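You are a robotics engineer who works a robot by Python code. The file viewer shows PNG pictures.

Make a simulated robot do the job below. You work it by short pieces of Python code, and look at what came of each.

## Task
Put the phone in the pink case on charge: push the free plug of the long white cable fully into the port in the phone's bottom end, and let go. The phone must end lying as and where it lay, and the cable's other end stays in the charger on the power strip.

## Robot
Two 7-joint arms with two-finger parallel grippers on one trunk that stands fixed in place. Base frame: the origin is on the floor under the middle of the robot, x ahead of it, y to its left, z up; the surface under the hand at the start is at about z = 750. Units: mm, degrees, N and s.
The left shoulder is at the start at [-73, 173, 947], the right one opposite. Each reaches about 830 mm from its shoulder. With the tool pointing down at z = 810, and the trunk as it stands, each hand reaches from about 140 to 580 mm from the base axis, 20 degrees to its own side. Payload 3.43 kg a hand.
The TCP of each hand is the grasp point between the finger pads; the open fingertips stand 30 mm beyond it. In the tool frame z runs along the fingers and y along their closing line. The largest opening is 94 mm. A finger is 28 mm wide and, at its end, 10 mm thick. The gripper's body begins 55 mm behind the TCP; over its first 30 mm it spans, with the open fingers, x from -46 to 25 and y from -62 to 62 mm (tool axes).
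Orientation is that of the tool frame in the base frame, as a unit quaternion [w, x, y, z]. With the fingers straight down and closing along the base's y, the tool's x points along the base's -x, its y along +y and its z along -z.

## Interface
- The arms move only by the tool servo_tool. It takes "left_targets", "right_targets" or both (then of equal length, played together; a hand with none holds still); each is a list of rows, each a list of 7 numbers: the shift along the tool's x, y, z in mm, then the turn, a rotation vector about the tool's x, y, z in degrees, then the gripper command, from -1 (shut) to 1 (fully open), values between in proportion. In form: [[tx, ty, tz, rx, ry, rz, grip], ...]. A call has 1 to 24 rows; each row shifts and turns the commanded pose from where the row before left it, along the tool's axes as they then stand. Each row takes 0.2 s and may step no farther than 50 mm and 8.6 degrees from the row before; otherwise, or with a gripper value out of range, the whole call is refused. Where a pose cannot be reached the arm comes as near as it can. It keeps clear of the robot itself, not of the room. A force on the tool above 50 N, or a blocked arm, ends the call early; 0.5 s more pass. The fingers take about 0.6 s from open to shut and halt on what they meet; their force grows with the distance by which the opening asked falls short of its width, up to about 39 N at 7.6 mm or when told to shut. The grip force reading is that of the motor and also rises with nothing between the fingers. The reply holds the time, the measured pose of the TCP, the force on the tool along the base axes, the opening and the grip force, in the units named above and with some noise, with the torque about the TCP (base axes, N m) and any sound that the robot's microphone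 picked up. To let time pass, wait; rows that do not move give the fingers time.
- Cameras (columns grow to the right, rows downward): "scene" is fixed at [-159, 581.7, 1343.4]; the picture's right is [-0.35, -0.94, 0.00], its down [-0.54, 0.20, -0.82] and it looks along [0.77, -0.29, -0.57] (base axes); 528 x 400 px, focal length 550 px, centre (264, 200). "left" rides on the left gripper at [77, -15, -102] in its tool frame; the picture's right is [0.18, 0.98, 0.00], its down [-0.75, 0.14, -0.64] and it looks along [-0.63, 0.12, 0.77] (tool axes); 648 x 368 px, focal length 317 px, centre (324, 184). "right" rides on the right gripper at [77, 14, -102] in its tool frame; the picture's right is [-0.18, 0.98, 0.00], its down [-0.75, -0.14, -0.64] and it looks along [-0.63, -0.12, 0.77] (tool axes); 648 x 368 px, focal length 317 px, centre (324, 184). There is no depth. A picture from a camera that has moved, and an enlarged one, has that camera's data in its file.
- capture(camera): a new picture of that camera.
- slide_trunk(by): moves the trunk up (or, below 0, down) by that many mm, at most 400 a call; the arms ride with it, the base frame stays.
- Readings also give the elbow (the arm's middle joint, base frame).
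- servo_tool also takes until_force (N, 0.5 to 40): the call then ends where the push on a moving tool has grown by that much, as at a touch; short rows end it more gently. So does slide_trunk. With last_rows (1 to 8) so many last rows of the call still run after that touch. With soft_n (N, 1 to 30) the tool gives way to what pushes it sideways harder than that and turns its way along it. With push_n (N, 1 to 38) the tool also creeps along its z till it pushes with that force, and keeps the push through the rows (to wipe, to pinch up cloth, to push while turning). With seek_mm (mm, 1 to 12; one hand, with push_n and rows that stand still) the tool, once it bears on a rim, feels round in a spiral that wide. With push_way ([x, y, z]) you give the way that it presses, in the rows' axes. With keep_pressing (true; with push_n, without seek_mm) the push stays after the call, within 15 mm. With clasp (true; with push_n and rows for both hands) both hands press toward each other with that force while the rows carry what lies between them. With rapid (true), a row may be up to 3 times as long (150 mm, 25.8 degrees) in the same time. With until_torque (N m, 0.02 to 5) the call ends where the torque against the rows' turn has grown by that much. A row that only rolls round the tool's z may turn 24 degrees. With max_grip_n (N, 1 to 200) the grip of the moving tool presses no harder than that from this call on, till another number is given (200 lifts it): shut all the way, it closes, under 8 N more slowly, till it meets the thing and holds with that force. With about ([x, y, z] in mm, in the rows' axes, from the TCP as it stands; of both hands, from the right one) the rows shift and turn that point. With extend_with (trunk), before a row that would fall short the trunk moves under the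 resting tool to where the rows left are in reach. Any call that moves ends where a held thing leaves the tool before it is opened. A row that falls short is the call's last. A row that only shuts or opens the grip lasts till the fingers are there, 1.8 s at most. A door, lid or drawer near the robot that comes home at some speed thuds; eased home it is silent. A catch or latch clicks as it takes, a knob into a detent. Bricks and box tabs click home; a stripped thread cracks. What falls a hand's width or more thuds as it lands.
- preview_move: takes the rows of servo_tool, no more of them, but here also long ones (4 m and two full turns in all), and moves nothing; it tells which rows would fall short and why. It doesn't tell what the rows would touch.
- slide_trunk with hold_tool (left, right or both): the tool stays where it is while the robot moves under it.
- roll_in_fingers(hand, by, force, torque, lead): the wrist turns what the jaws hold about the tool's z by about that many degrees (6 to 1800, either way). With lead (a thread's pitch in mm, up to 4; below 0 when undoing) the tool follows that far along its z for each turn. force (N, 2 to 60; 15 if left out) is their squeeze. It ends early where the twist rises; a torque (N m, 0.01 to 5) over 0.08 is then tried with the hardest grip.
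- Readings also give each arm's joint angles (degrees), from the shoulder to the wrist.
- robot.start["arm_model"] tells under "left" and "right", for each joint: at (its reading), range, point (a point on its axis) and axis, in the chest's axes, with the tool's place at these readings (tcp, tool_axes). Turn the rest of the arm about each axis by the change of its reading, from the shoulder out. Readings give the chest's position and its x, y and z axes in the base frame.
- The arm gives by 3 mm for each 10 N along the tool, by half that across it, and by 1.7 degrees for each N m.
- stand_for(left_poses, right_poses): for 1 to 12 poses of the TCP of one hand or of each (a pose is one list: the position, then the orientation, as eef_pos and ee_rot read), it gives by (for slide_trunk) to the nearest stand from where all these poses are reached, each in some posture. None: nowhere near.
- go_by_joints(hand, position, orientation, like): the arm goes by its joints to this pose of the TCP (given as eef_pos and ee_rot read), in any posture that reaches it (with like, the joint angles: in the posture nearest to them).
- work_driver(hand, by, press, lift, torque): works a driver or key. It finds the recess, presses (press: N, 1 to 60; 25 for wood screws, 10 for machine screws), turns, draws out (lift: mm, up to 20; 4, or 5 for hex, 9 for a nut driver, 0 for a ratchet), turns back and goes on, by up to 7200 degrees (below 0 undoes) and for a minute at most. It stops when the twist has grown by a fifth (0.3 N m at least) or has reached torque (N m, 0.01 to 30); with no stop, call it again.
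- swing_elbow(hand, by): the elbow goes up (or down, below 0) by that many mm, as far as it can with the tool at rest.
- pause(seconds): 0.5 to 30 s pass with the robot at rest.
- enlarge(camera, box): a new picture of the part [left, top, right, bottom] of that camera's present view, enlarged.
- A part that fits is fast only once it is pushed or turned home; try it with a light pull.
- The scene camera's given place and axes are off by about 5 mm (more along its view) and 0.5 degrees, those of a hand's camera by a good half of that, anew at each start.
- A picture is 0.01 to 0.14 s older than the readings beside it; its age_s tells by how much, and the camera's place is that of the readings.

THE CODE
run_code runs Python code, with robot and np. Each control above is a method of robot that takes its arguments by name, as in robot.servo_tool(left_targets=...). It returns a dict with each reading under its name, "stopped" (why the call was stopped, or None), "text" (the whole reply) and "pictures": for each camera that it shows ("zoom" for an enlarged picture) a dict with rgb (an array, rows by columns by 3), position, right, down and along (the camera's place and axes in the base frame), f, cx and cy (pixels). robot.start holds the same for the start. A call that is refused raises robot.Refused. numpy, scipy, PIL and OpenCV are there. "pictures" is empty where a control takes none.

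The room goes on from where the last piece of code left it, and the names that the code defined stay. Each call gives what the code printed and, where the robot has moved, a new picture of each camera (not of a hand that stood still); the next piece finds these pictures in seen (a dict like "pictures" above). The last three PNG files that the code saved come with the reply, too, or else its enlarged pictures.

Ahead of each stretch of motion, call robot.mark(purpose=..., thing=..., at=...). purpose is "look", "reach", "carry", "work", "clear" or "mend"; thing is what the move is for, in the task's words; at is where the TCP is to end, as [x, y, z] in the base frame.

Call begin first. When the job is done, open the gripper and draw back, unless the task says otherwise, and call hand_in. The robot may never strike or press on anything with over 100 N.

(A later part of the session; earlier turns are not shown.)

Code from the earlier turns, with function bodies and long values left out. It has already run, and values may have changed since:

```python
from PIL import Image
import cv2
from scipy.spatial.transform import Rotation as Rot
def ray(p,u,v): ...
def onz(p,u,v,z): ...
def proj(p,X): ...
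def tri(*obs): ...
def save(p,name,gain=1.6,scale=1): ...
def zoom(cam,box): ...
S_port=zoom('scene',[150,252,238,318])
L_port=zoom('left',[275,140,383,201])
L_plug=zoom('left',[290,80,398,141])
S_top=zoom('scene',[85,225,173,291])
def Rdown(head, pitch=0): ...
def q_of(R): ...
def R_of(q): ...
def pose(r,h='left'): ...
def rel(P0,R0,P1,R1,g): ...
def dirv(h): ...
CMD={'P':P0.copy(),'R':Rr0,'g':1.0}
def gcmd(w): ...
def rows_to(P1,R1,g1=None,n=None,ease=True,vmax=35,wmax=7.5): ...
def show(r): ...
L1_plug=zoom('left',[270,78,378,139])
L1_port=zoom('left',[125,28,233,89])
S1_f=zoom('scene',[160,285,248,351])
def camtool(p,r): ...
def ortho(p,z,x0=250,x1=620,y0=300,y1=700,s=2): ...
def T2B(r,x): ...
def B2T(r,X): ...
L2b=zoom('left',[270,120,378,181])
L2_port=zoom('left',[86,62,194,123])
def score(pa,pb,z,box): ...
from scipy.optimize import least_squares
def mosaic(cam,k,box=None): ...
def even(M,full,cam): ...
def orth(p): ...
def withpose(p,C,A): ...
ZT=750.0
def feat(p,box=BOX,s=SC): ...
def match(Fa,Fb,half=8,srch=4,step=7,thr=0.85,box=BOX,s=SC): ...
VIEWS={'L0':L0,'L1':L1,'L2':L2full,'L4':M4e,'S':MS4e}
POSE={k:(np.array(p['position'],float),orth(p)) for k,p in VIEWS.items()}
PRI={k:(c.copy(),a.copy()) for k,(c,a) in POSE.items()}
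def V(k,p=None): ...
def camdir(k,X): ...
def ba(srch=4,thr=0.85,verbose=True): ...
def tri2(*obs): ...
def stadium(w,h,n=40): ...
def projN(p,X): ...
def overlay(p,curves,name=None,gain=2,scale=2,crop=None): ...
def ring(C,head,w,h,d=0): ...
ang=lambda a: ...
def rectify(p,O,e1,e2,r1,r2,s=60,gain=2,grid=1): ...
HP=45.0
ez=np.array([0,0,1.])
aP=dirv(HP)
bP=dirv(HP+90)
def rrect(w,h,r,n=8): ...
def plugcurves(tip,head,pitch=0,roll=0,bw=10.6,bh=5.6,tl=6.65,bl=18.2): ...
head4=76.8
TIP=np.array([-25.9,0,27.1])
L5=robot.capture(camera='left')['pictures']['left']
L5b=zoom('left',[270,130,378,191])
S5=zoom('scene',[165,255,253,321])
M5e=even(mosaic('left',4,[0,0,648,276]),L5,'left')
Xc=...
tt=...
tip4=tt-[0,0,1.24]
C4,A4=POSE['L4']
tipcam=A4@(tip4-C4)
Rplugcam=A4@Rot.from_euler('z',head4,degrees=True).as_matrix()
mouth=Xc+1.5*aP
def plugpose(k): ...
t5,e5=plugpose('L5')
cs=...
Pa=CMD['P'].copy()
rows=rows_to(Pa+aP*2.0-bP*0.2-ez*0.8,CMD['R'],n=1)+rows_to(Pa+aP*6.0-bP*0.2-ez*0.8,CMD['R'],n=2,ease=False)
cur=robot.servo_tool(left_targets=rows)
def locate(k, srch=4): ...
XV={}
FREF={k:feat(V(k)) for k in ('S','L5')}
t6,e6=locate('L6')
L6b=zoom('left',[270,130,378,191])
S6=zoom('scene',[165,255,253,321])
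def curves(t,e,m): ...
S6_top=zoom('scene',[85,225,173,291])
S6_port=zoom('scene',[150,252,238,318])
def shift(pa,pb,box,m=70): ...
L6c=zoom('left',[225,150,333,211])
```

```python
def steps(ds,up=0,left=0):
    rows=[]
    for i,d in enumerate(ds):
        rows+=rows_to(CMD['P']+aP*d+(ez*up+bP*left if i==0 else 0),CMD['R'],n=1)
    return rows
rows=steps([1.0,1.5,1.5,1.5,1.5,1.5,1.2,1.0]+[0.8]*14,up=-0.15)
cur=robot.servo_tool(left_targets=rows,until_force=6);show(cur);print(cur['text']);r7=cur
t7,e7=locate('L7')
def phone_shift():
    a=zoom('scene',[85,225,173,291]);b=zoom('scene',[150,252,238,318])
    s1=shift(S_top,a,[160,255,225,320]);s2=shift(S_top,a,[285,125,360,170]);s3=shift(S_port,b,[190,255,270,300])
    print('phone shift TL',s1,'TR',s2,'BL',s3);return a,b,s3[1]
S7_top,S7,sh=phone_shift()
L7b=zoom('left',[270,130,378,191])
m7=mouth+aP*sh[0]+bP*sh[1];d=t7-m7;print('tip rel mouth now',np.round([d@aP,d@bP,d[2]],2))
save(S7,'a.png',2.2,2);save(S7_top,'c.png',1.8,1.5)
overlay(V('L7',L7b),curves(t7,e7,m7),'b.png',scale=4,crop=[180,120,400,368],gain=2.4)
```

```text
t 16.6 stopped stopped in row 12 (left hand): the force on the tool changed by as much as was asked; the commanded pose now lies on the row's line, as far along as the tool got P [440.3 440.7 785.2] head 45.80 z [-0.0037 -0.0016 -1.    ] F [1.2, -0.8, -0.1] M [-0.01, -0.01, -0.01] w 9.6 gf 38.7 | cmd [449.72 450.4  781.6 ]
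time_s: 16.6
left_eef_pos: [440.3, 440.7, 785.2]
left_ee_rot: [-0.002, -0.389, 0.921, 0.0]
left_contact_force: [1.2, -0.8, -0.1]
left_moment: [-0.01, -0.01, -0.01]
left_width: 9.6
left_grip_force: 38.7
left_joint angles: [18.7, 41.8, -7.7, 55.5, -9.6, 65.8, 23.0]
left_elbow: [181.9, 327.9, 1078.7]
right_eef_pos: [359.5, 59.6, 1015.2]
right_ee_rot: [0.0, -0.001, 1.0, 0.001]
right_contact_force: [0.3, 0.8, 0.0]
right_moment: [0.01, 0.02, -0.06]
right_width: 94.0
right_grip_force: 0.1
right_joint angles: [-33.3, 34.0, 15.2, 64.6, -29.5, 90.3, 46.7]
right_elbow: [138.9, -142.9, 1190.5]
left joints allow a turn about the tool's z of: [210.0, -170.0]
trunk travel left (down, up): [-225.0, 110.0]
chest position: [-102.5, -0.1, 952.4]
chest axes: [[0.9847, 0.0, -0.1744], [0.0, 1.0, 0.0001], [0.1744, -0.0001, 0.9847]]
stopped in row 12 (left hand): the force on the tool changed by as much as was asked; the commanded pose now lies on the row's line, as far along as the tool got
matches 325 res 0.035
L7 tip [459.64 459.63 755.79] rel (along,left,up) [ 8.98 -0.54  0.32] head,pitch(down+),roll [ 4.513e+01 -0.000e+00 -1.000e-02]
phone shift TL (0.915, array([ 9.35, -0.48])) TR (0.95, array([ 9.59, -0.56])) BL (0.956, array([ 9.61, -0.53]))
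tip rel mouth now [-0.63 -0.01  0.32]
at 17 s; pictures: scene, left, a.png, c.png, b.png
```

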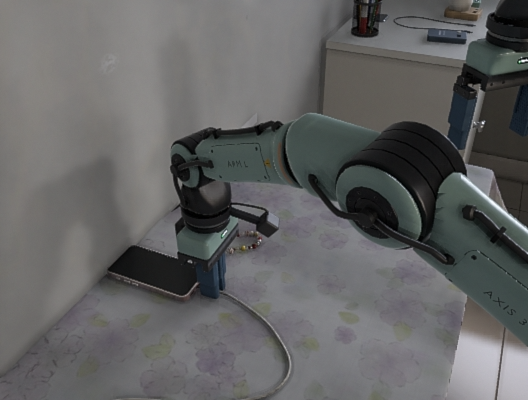

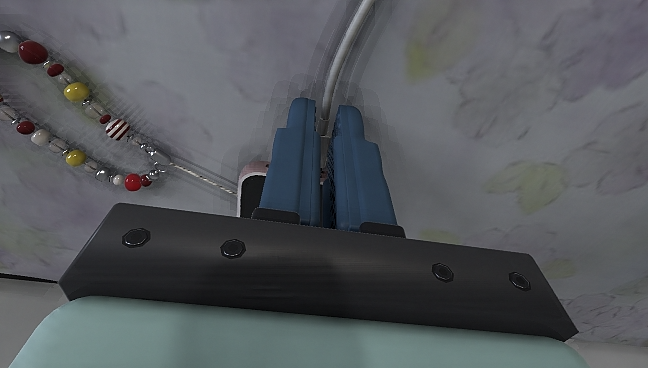

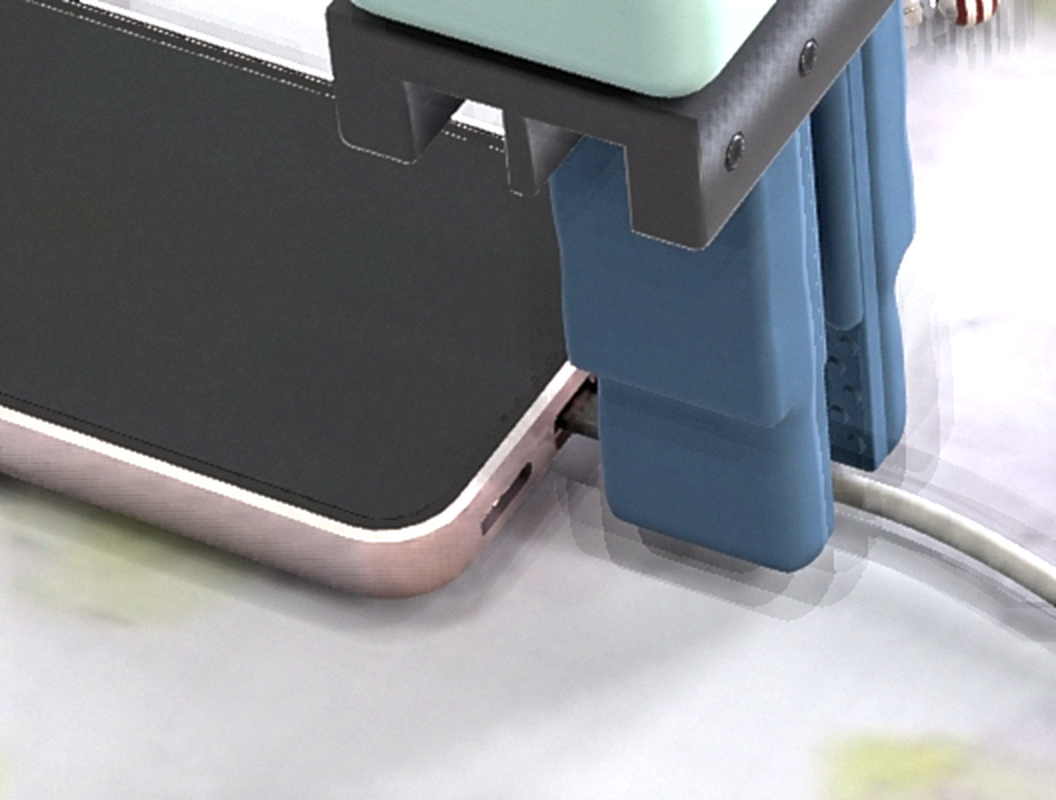

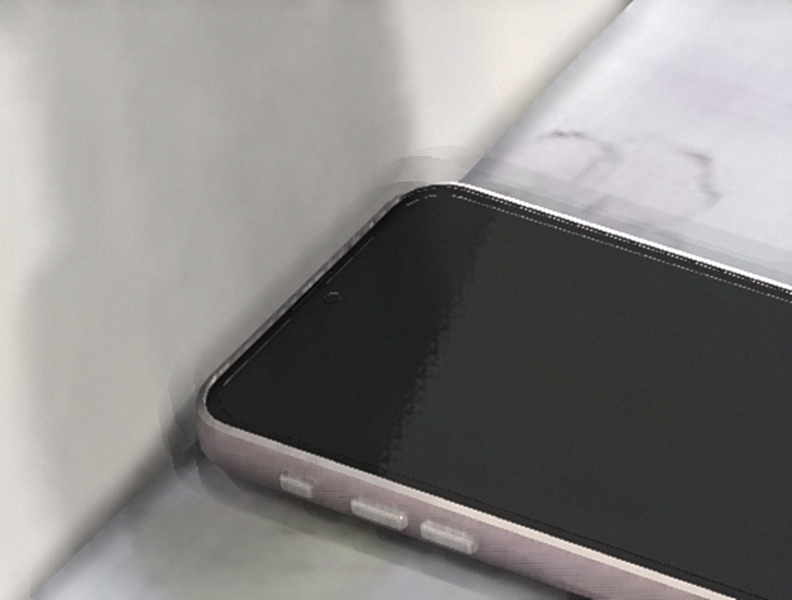

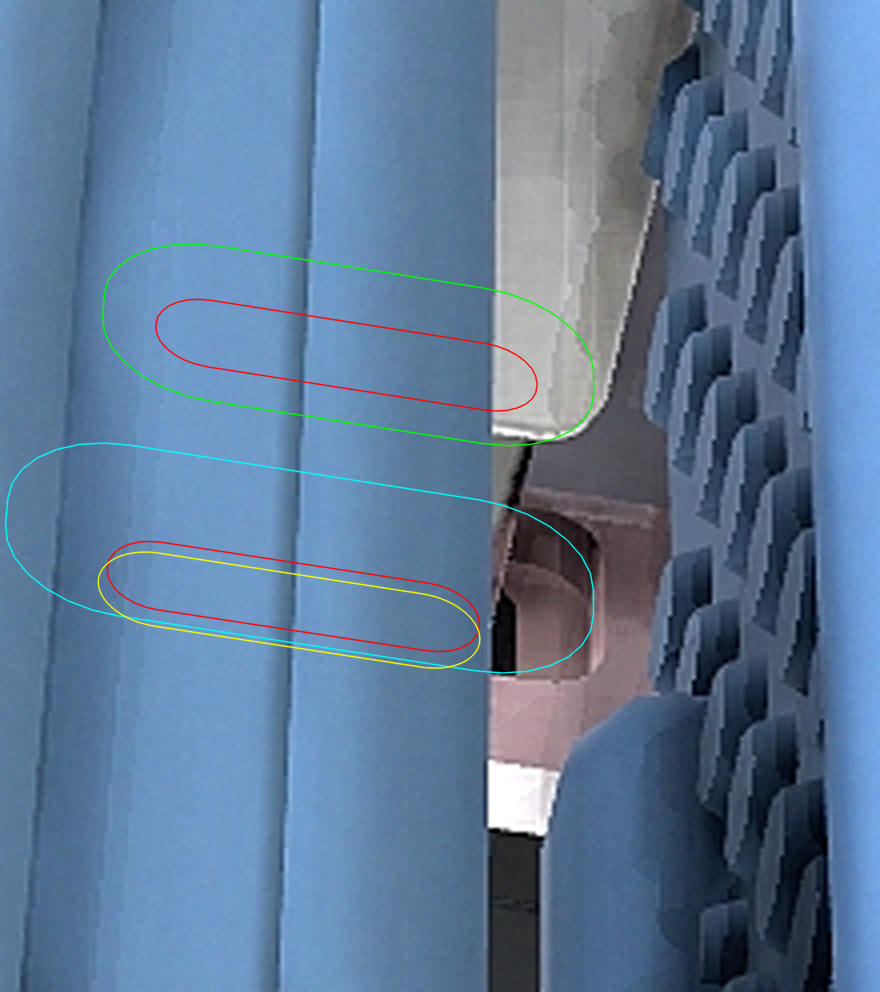

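```python
CMD['P']=t7-CMD['R'].apply(TIP)
robot.mark(purpose='work',thing='free plug of the white cable into the phone port',at=[float(x) for x in CMD['P']+aP*7.3-ez*0.3])
rows=steps([0.2]+[0.6]*18,up=-0.3)
cur=robot.servo_tool(left_targets=rows,until_force=16);show(cur);print(cur['text'][-400:]);r8=cur
t8,e8=locate('L8')
S8_top,S8,sh=phone_shift()
L8b=zoom('left',[270,130,378,191])
m8=mouth+aP*sh[0]+bP*sh[1];d=t8-m8;print('tip rel mouth now',np.round([d@aP,d@bP,d[2]],2))
save(S8,'a.png',2.2,2)
overlay(V('L8',L8b),curves(t8,e8,m8),'b.png',scale=3,crop=[180,0,400,368],gain=2.4)
```

```text
t 20.6 stopped stopped in row 17 (left hand): the force on the tool changed by as much as was asked; the commanded pose now lies on the row's line, as far along as the tool got P [442.8 442.4 783.8] head 45.64 z [-0.0069 -0.0094 -0.9999] F [-2.2, -2.6, 2.2] M [-0.03, 0.04, -0.02] w 9.5 gf 38.9 | cmd [449.33 448.87 782.59]
190.5]
left joints allow a turn about the tool's z of: [210.0, -170.0]
trunk travel left (down, up): [-225.0, 110.0]
chest position: [-102.7, -0.3, 952.3]
chest axes: [[0.9847, 0.0, -0.1742], [0.0, 1.0, 0.0003], [0.1742, -0.0003, 0.9847]]
stopped in row 17 (left hand): the force on the tool changed by as much as was asked; the commanded pose now lies on the row's line, as far along as the tool got
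matches 303 res 0.043
L8 tip [461.3  460.85 755.37] rel (along,left,up) [11.02 -0.84 -0.1 ] head,pitch(down+),roll [45.06  0.55 -0.21]
phone shift TL (0.914, array([ 9.28, -0.6 ])) TR (0.957, array([10.34, -0.51])) BL (0.953, array([ 9.55, -0.56]))
tip rel mouth now [ 1.47 -0.28 -0.1 ]
at 21 s; pictures: scene, a.png, b.png
```

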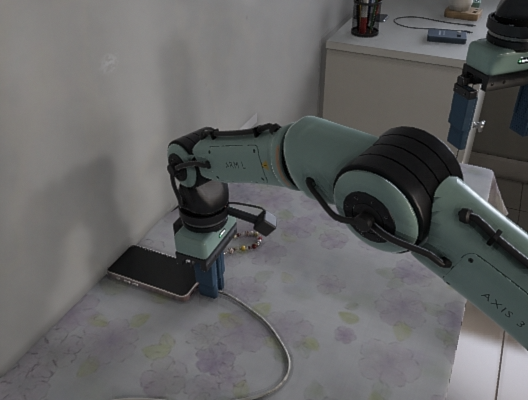

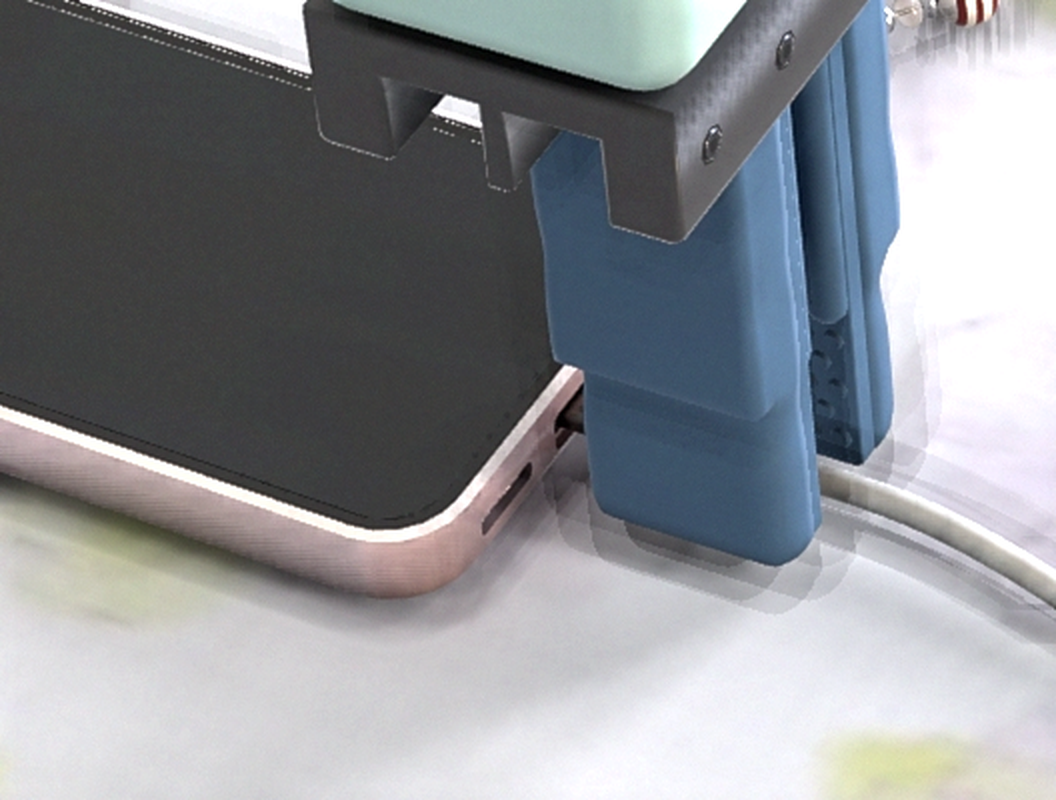

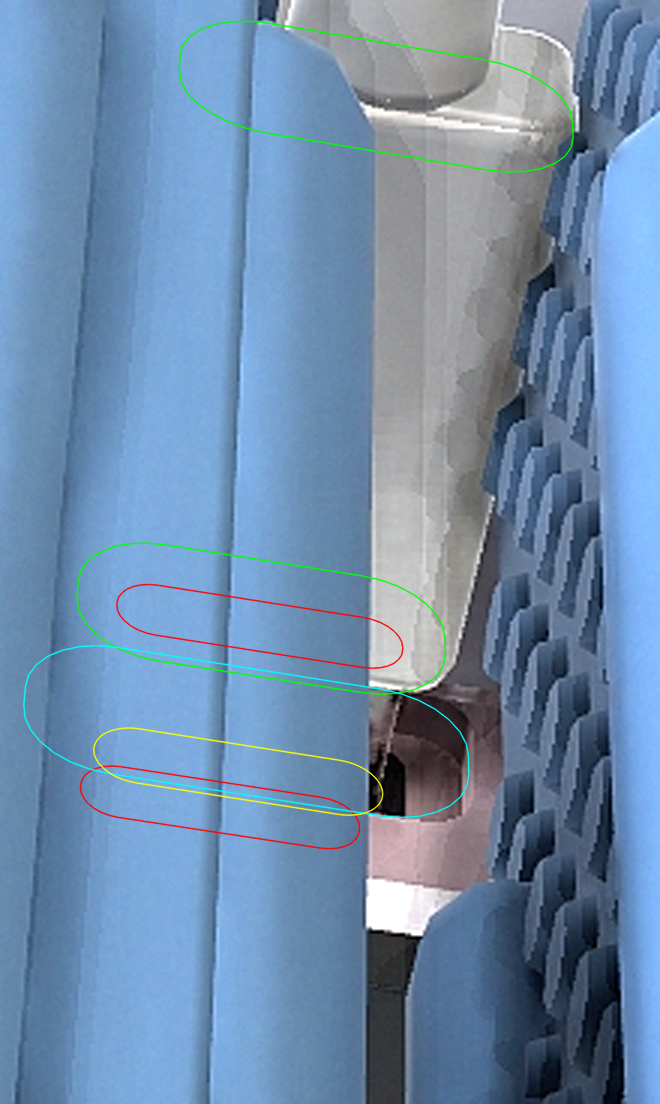

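```python
CMD['P']=t8-CMD['R'].apply(TIP)
def tiprows(along,left=0,up=0,pitchup=0,roll=0,yaw=0,n=5,still=3):
    T0=CMD['P']+CMD['R'].apply(TIP);R0=CMD['R'];rows=[]
    for i in range(1,n+1):
        s=i/n
        R=Rot.from_rotvec(s*(-bP*pitchup+aP*roll+ez*yaw),degrees=True)*R0
        rows+=rows_to(T0+s*(aP*along+bP*left+ez*up)-R.apply(TIP),R,n=1)
    return rows+[[0,0,0,0,0,0,CMD['g']]]*still
def report(k,r):
    F=np.array(r['left_contact_force']);M=np.array(r['left_moment'])
    print('F along,left,up',np.round([F@aP,F@bP,F[2]],1),'M',np.round([M@aP,M@bP,M[2]],3),[l for l in r['text'].split('\n') if 'sound' in l.lower() or 'click' in l.lower() or 'heard' in l.lower()])
    t,e=locate(k);a,b,sh=phone_shift();Lb=zoom('left',[270,130,378,191])
    m=mouth+aP*sh[0]+bP*sh[1];d=t-m;print('tip rel mouth now',np.round([d@aP,d@bP,d[2]],2))
    save(b,'a.png',2.2,2);overlay(V(k,Lb),curves(t,e,m),'b.png',scale=3,crop=[180,0,400,368],gain=2.4)
    return t,e,m,b,Lb
cur=robot.servo_tool(left_targets=tiprows(4.0,left=0.3,up=1.2,pitchup=1.4,roll=0.3));show(cur);r9=cur
t9,e9,m9,S9,L9b=report('L9',cur)
```

```text
t 22.3 stopped None P [442.8 441.4 784.2] head 45.43 z [-5.0e-04  6.3e-03 -1.0e+00] F [-10.3, -9.6, 1.5] M [-0.22, 0.26, -0.03] w 9.5 gf 39.0 | cmd [445.46 444.79 783.03]
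F along,left,up [-14.1   0.5   1.5] M [ 0.028  0.339 -0.03 ] []
matches 298 res 0.042
L9 tip [461.34 460.88 755.27] rel (along,left,up) [11.07 -0.85 -0.2 ] head,pitch(down+),roll [44.89 -0.39  0.16]
phone shift TL (0.915, array([ 9.27, -0.58])) TR (0.958, array([10.34, -0.5 ])) BL (0.956, array([ 9.59, -0.39]))
tip rel mouth now [ 1.48 -0.46 -0.2 ]
at 22 s; pictures: scene, a.png, b.png
```

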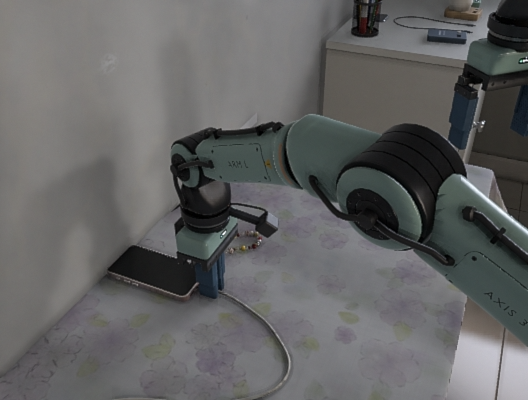

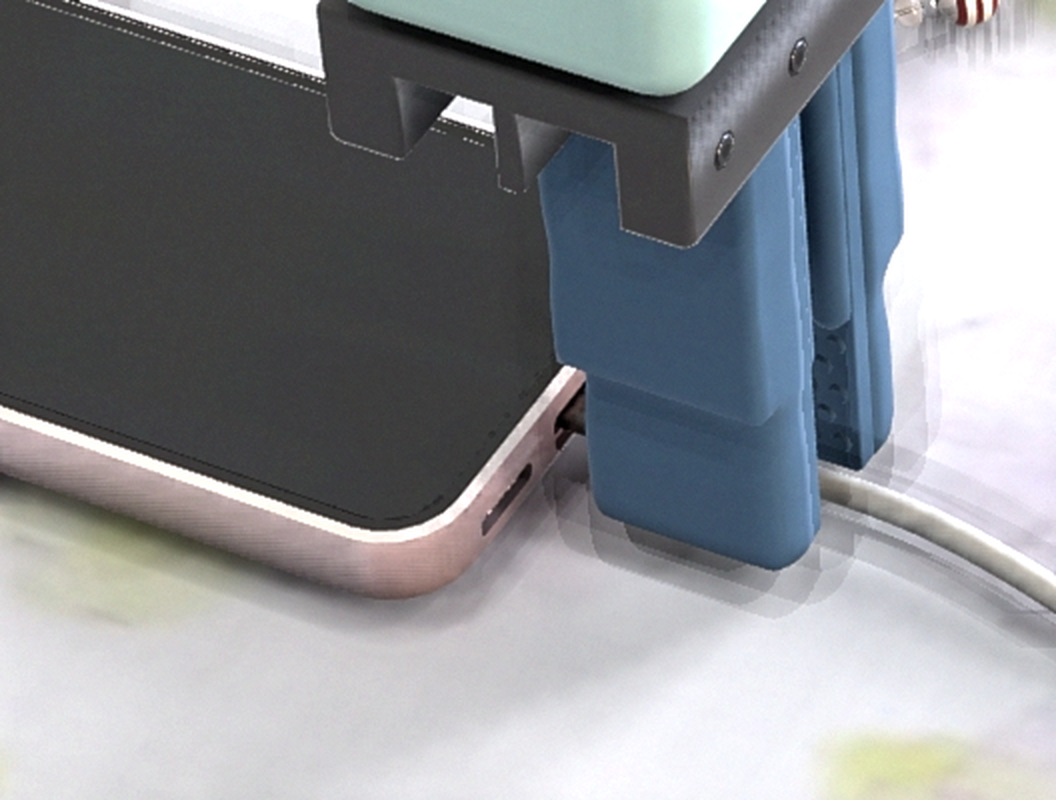

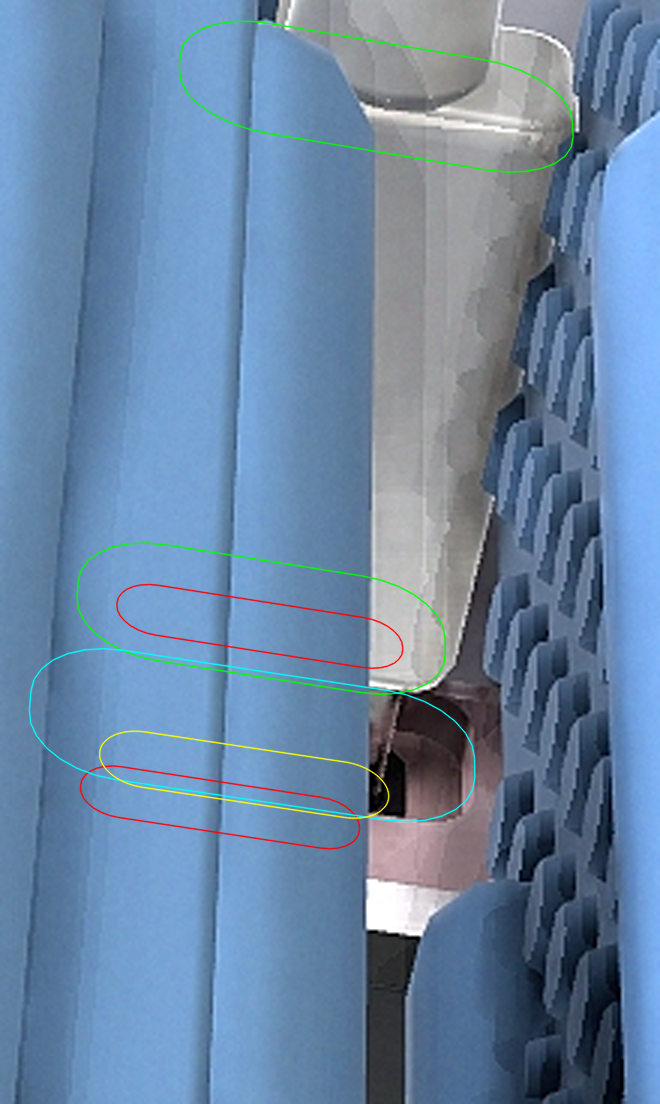

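```python
cur=robot.servo_tool(left_targets=tiprows(3.8,left=0.1,up=1.0,pitchup=0.1,yaw=0.15));show(cur);r10=cur
t10,e10,m10,S10,L10b=report('L10',cur)
```

```text
t 24.0 stopped None P [443.5 441.4 784.3] head 45.90 z [-0.0068  0.0058 -1.    ] F [-14.4, -13.3, 1.9] M [-0.32, 0.34, 0.0] w 9.5 gf 38.8 | cmd [448.09 447.47 783.98]
F along,left,up [-19.6   0.8   1.9] M [0.014 0.467 0.   ] []
matches 305 res 0.042
L10 tip [461.73 461.25 755.37] rel (along,left,up) [11.6  -0.87 -0.1 ] head,pitch(down+),roll [ 4.526e+01 -4.000e-02  3.700e-01]
phone shift TL (0.914, array([ 9.28, -0.59])) TR (0.958, array([10.35, -0.51])) BL (0.953, array([ 9.57, -0.55]))
tip rel mouth now [ 2.03 -0.32 -0.1 ]
at 24 s; pictures: scene, a.png, b.png
```

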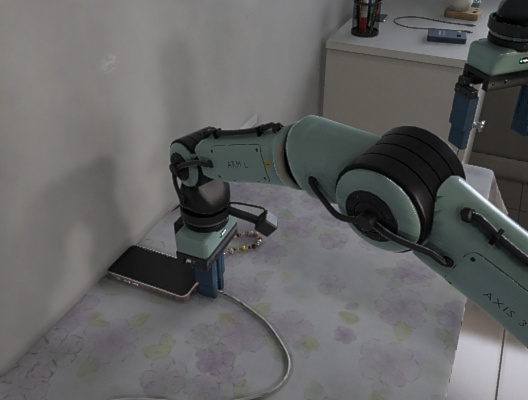

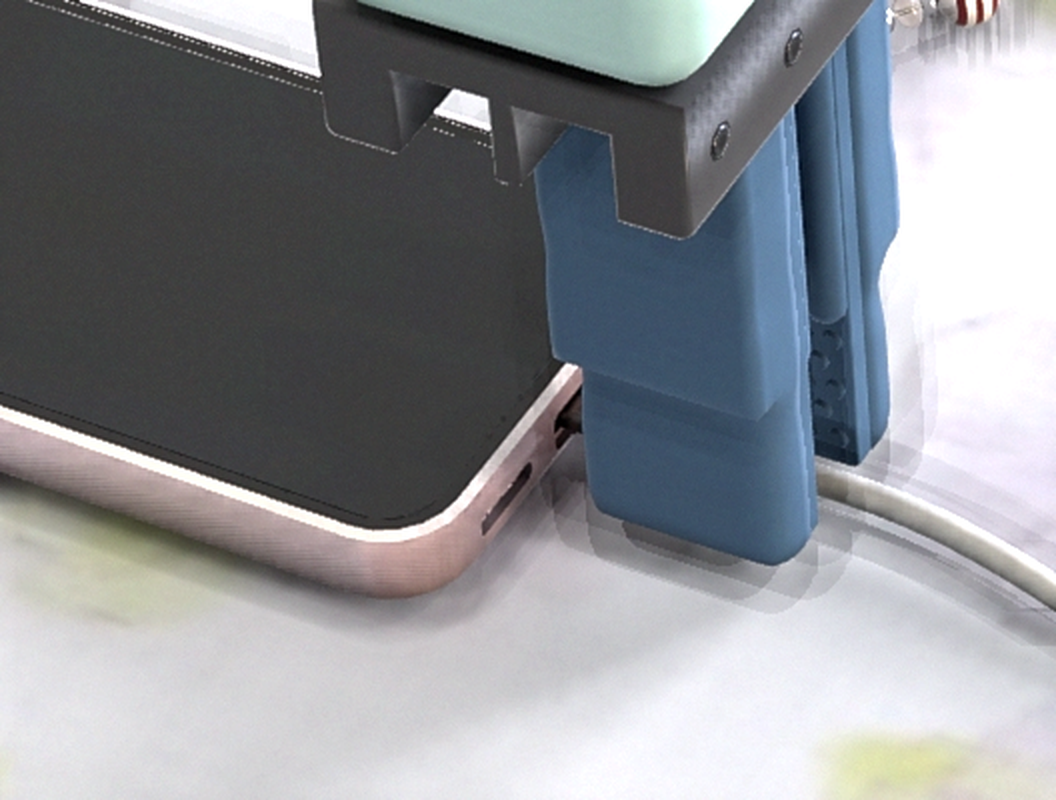

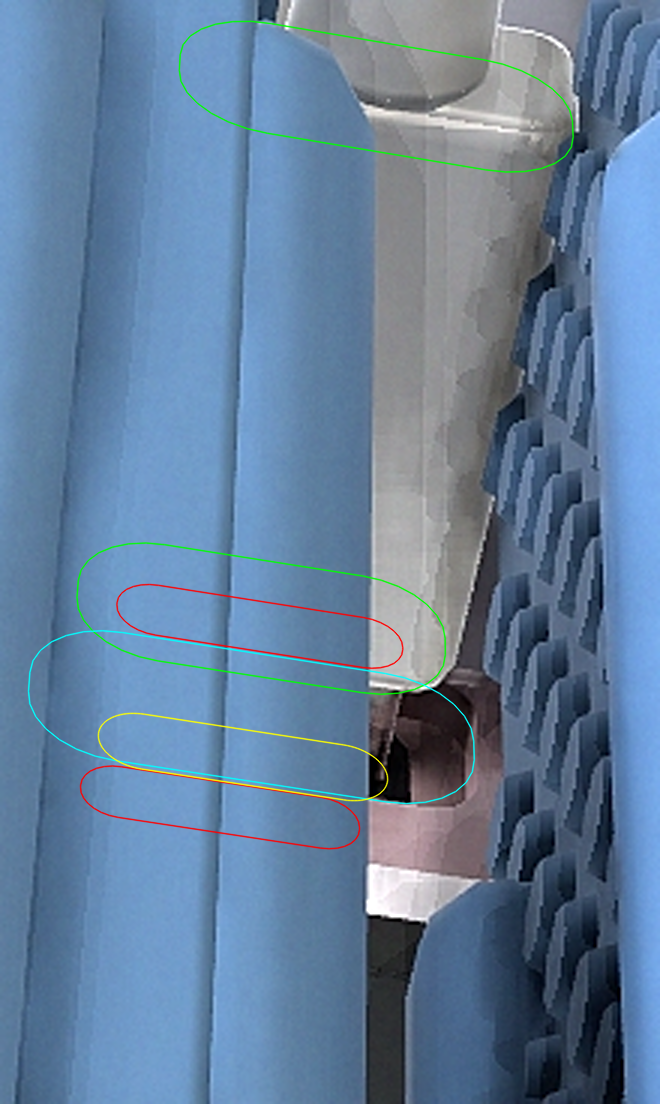

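```python
cur=robot.servo_tool(left_targets=tiprows(4.0,left=0.2,up=0.8,pitchup=0.1,roll=-0.2));show(cur);r11=cur
t11,e11,m11,S11,L11b=report('L11',cur)
print(cur['text'][-300:])
```

```text
t 25.7 stopped None P [446.  444.1 783.1] head 45.90 z [-0.0071  0.0013 -1.    ] F [-14.4, -14.6, 0.2] M [-0.39, 0.38, -0.02] w 9.5 gf 39.0 | cmd [450.68 450.47 784.74]
F along,left,up [-20.5  -0.1   0.2] M [-0.007  0.544 -0.02 ] ['heard: snap']
matches 278 res 0.039
L11 tip [464.06 463.7  755.51] rel (along,left,up) [14.98 -0.79  0.04] head,pitch(down+),roll [ 4.516e+01 -3.000e-02  2.100e-01]
phone shift TL (0.851, array([-61.46,  -0.21])) TR (0.93, array([10.39, -0.57])) BL (0.942, array([ 9.65, -0.6 ]))
tip rel mouth now [ 5.33 -0.19  0.04]
-29.5, 90.3, 46.7]
right_elbow: [138.9, -142.9, 1190.5]
left joints allow a turn about the tool's z of: [210.0, -160.0]
trunk travel left (down, up): [-225.0, 110.0]
chest position: [-103.5, -0.6, 952.5]
chest axes: [[0.9849, 0.0002, -0.1734], [0.0, 1.0, 0.001], [0.1734, -0.001, 0.9849]]
heard: snap
at 26 s; pictures: scene, a.png, b.png
```

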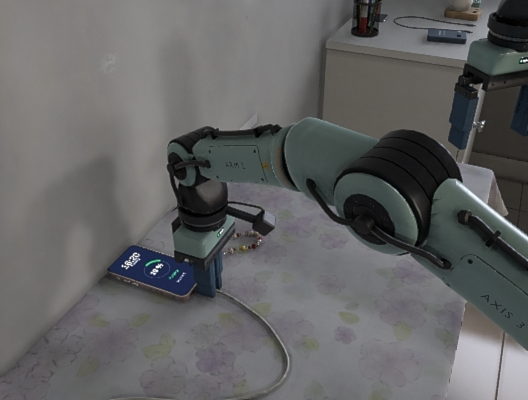

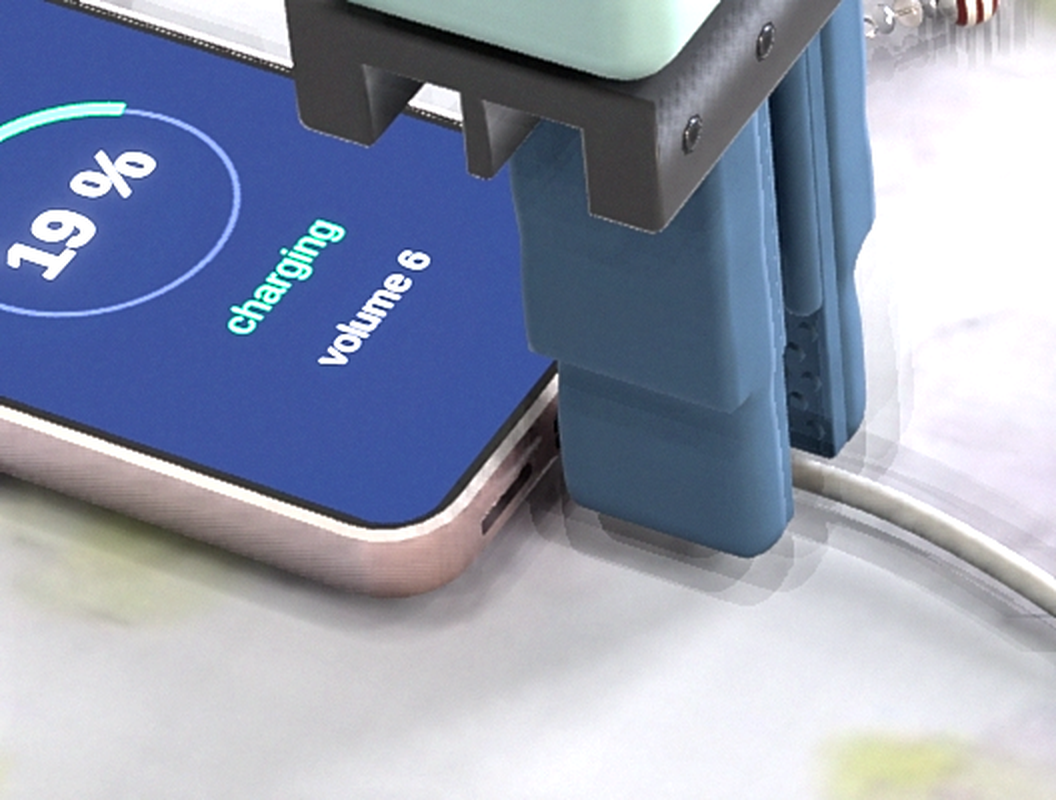

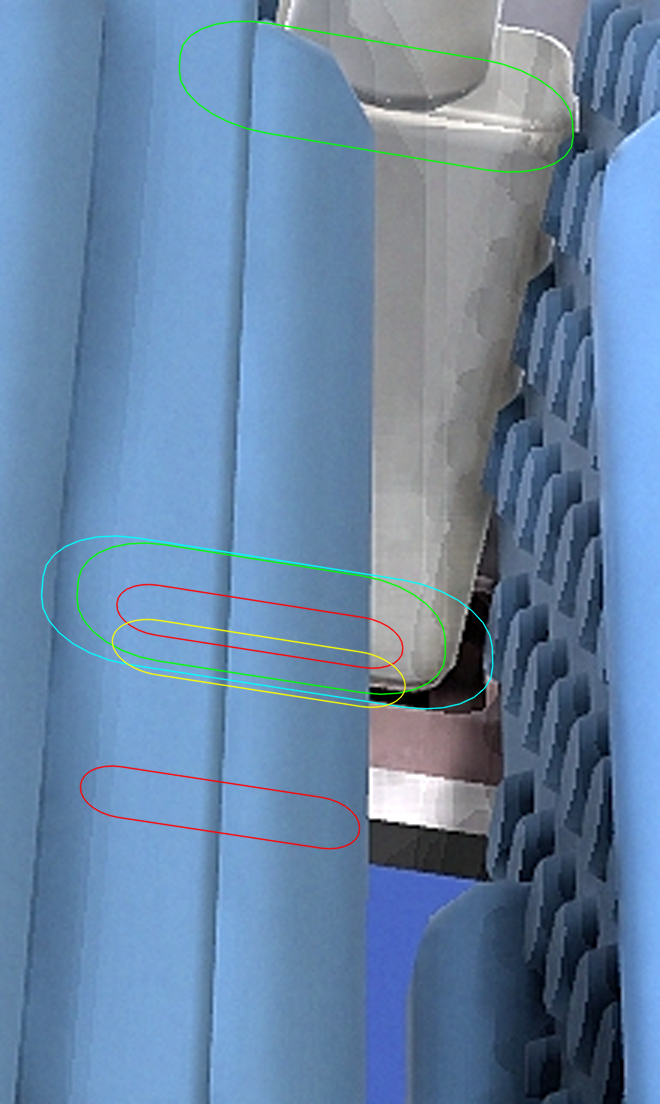

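```python
cur=robot.servo_tool(left_targets=tiprows(2.0,up=0.25,pitchup=0.15,n=3,still=2));show(cur);r12=cur
t12,e12,m12,S12,L12b=report('L12',cur)
```

```text
t 26.8 stopped None P [446.3 444.2 783.2] head 45.80 z [-0.0118 -0.0028 -0.9999] F [-18.7, -16.1, -0.1] M [-0.47, 0.49, 0.02] w 9.5 gf 39.1 | cmd [452.05 451.84 784.92]
F along,left,up [-24.6   1.8  -0.1] M [0.014 0.679 0.02 ] []
matches 277 res 0.038
L12 tip [464.18 463.71 755.46] rel (along,left,up) [ 1.507e+01 -8.600e-01 -1.000e-02] head,pitch(down+),roll [45.17  0.38  0.26]
phone shift TL (0.852, array([-61.5 ,  -0.25])) TR (0.926, array([10.36, -0.61])) BL (0.944, array([ 9.63, -0.62]))
tip rel mouth now [ 5.44 -0.24 -0.01]
at 27 s; pictures: scene, a.png, b.png
```

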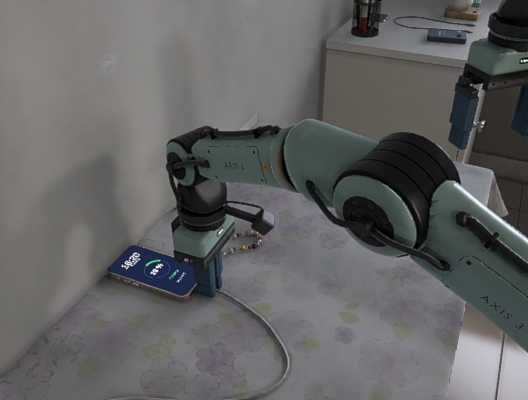

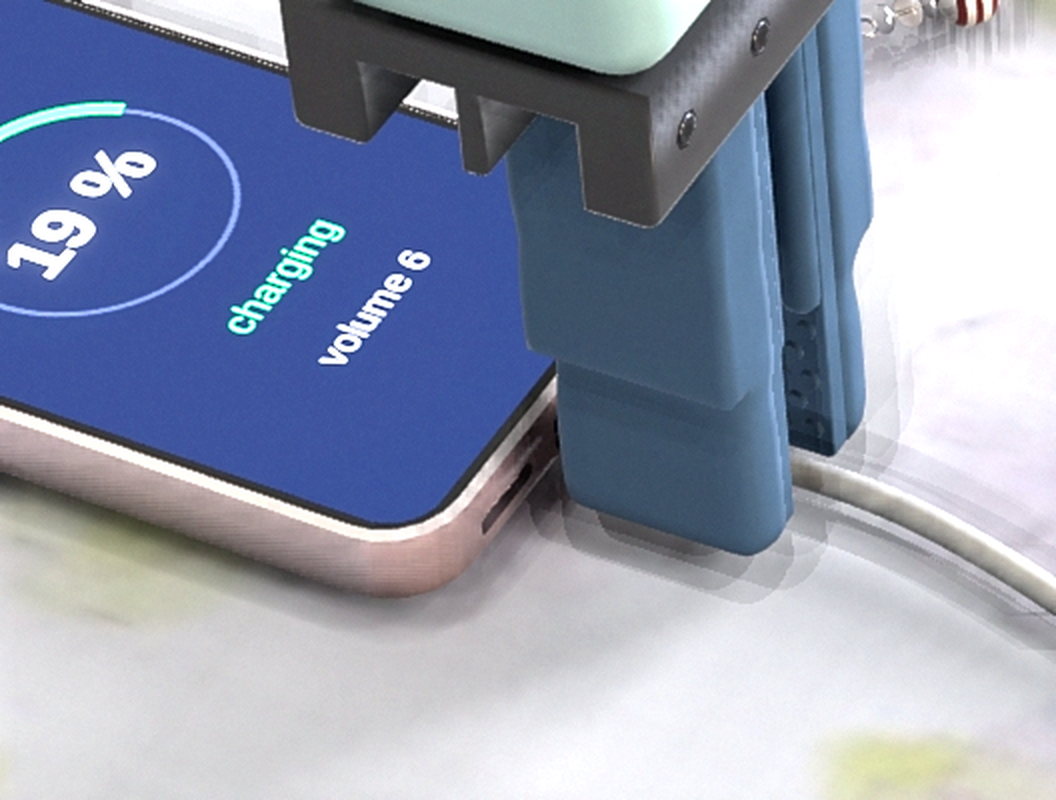

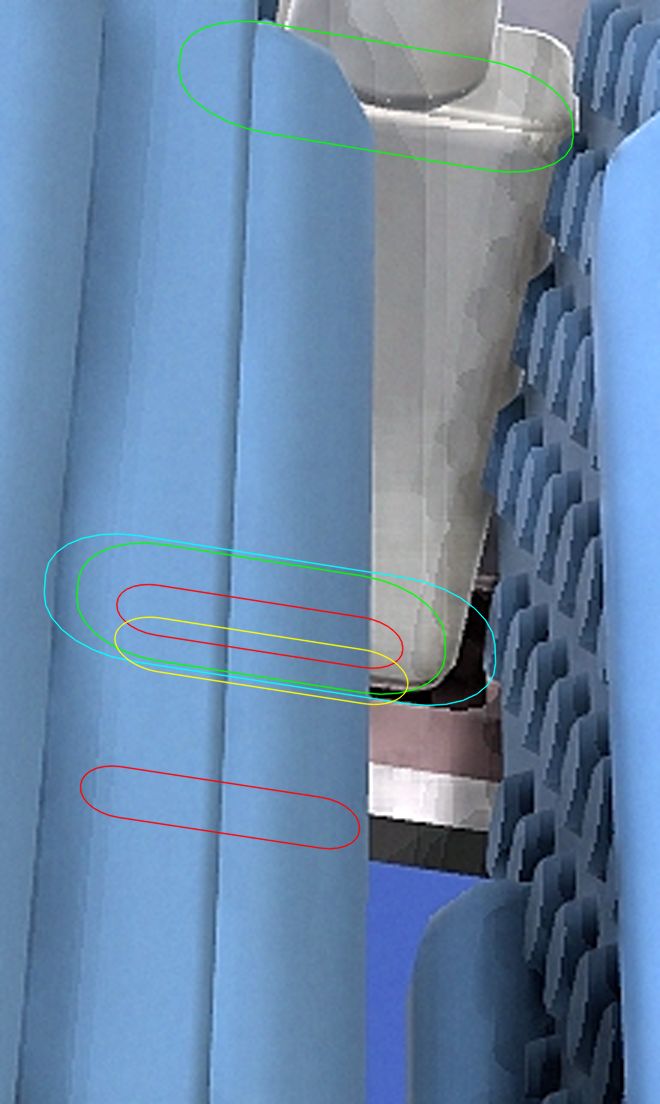

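```python
robot.mark(purpose='work',thing='phone in the pink case, back to where it lay',at=[float(x) for x in CMD['P']-aP*21.5-ez*3])
cur=robot.servo_tool(left_targets=tiprows(-11.0,left=-0.3,up=-3.0,pitchup=-1.75,roll=-0.1,yaw=-0.15,n=6,still=2));show(cur);r13=cur
F=np.array(cur['left_contact_force']);print('F',np.round([F@aP,F@bP,F[2]],1))
if abs(F@aP)<5 and abs(F[2])<3 and abs(F@bP)<3:
    cur=robot.servo_tool(left_targets=steps([-0.8,-1.3,-1.6,-1.6,-1.6,-1.5,-1.2,-0.8]),until_force=7);show(cur)
r14=cur
t14,e14,m14,S14,L14b=report('L14',cur)
```

```text
t 28.5 stopped None P [445.9 444.2 783. ] head 45.65 z [-1.8e-03 -8.0e-04 -1.0e+00] F [-2.5, -2.3, 1.6] M [-0.01, 0.03, 0.0] w 9.5 gf 38.7 | cmd [444.98 444.51 782.72]
F [-3.4  0.1  1.6]
t 30.4 stopped None P [438.6 438.2 784.2] head 45.65 z [-8.0e-04  1.8e-03 -1.0e+00] F [0.9, 0.8, 1.4] M [0.04, -0.03, -0.03] w 9.5 gf 39.6 | cmd [437.62 437.15 782.72]
F along,left,up [ 1.2 -0.1  1.4] M [ 0.007 -0.049 -0.03 ] []
matches 319 res 0.038
L14 tip [457.32 458.3  755.43] rel (along,left,up) [ 6.4   0.16 -0.04] head,pitch(down+),roll [ 4.508e+01 -2.700e-01  4.000e-02]
phone shift TL (0.919, array([1.03, 0.84])) TR (0.929, array([1.65, 0.74])) BL (0.951, array([1.  , 0.53]))
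tip rel mouth now [ 5.4  -0.37 -0.04]
at 30 s; pictures: scene, left, a.png, b.png
```

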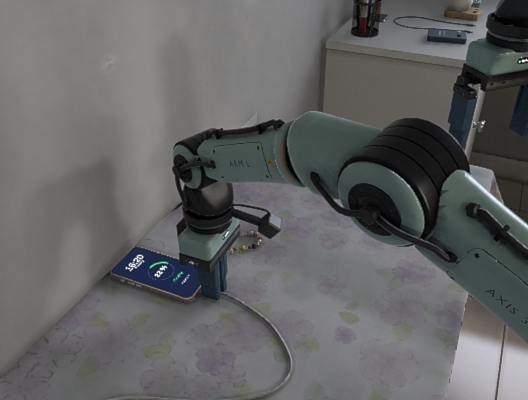

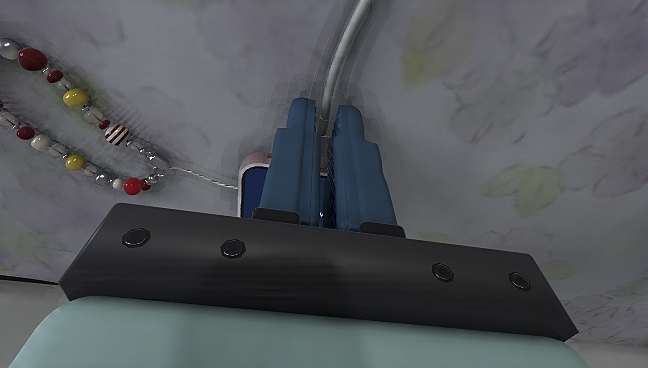

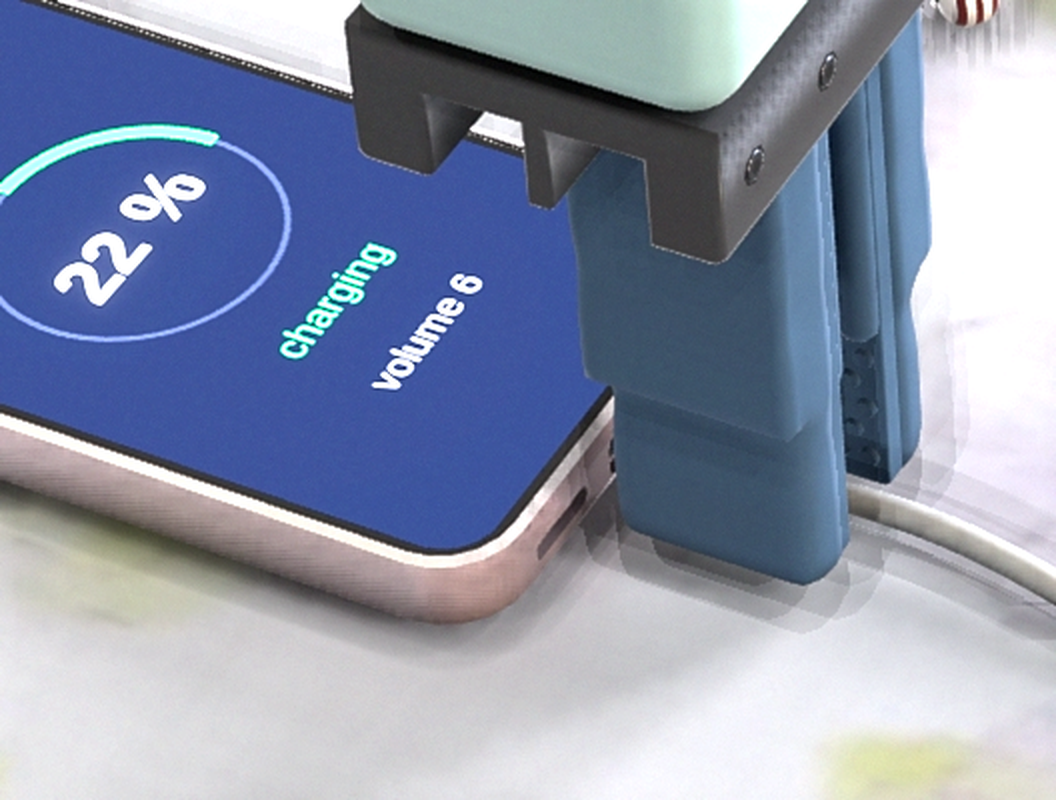

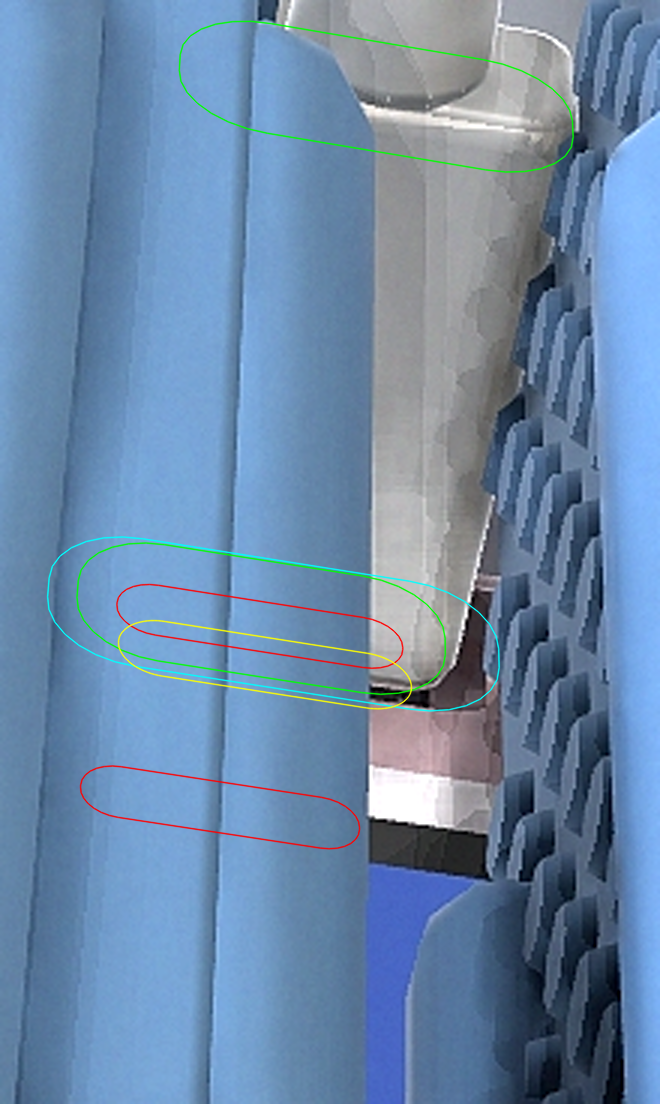

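```python
Pa=CMD['P'].copy();Pe=Pa-aP*45+ez*135
robot.mark(purpose='clear',thing='plug of the white cable in the phone',at=[float(x) for x in Pe])
rows=[[0,0,0,0,0,0,gcmd(30)]];CMD['g']=gcmd(30)
for back,up,w in ((0.5,4,30),(2,16,32),(7,38,44),(16,66,62),(27,95,80),(37,118,92),(43,131,94),(45,135,94)):
    rows+=rows_to(Pa-aP*back+ez*up,CMD['R'],gcmd(w),n=1)
cur=robot.servo_tool(left_targets=rows);show(cur);print(cur['text'][-200:])
a,b,sh=phone_shift()
Lf=robot.capture(camera='left')['pictures']['left']
u,v=proj(Lf,mouth);Lz=zoom('left',[u-54,v-40,u+54,v+21])
save(b,'a.png',1.8,2);save(Lz,'b.png',2,2)
```

```text
t 32.8 stopped None P [406.9 406.2 918.1] head 45.65 z [ 8.0e-04 -1.8e-03 -1.0e+00] F [0.1, 0.3, -0.2] M [0.01, 0.01, -0.01] w 92.3 gf 0.1 | cmd [405.8  405.33 917.72]
 about the tool's z of: [210.0, -180.0]
trunk travel left (down, up): [-225.0, 110.0]
chest position: [-102.7, -0.5, 952.2]
chest axes: [[0.9847, 0.0, -0.1744], [0.0, 1.0, 0.0], [0.1744, 0.0, 0.9847]]
phone shift TL (0.96, array([0.86, 0.88])) TR (0.948, array([0.93, 0.83])) BL (0.983, array([0.72, 0.37]))
at 33 s; pictures: scene, left, a.png, b.png
```

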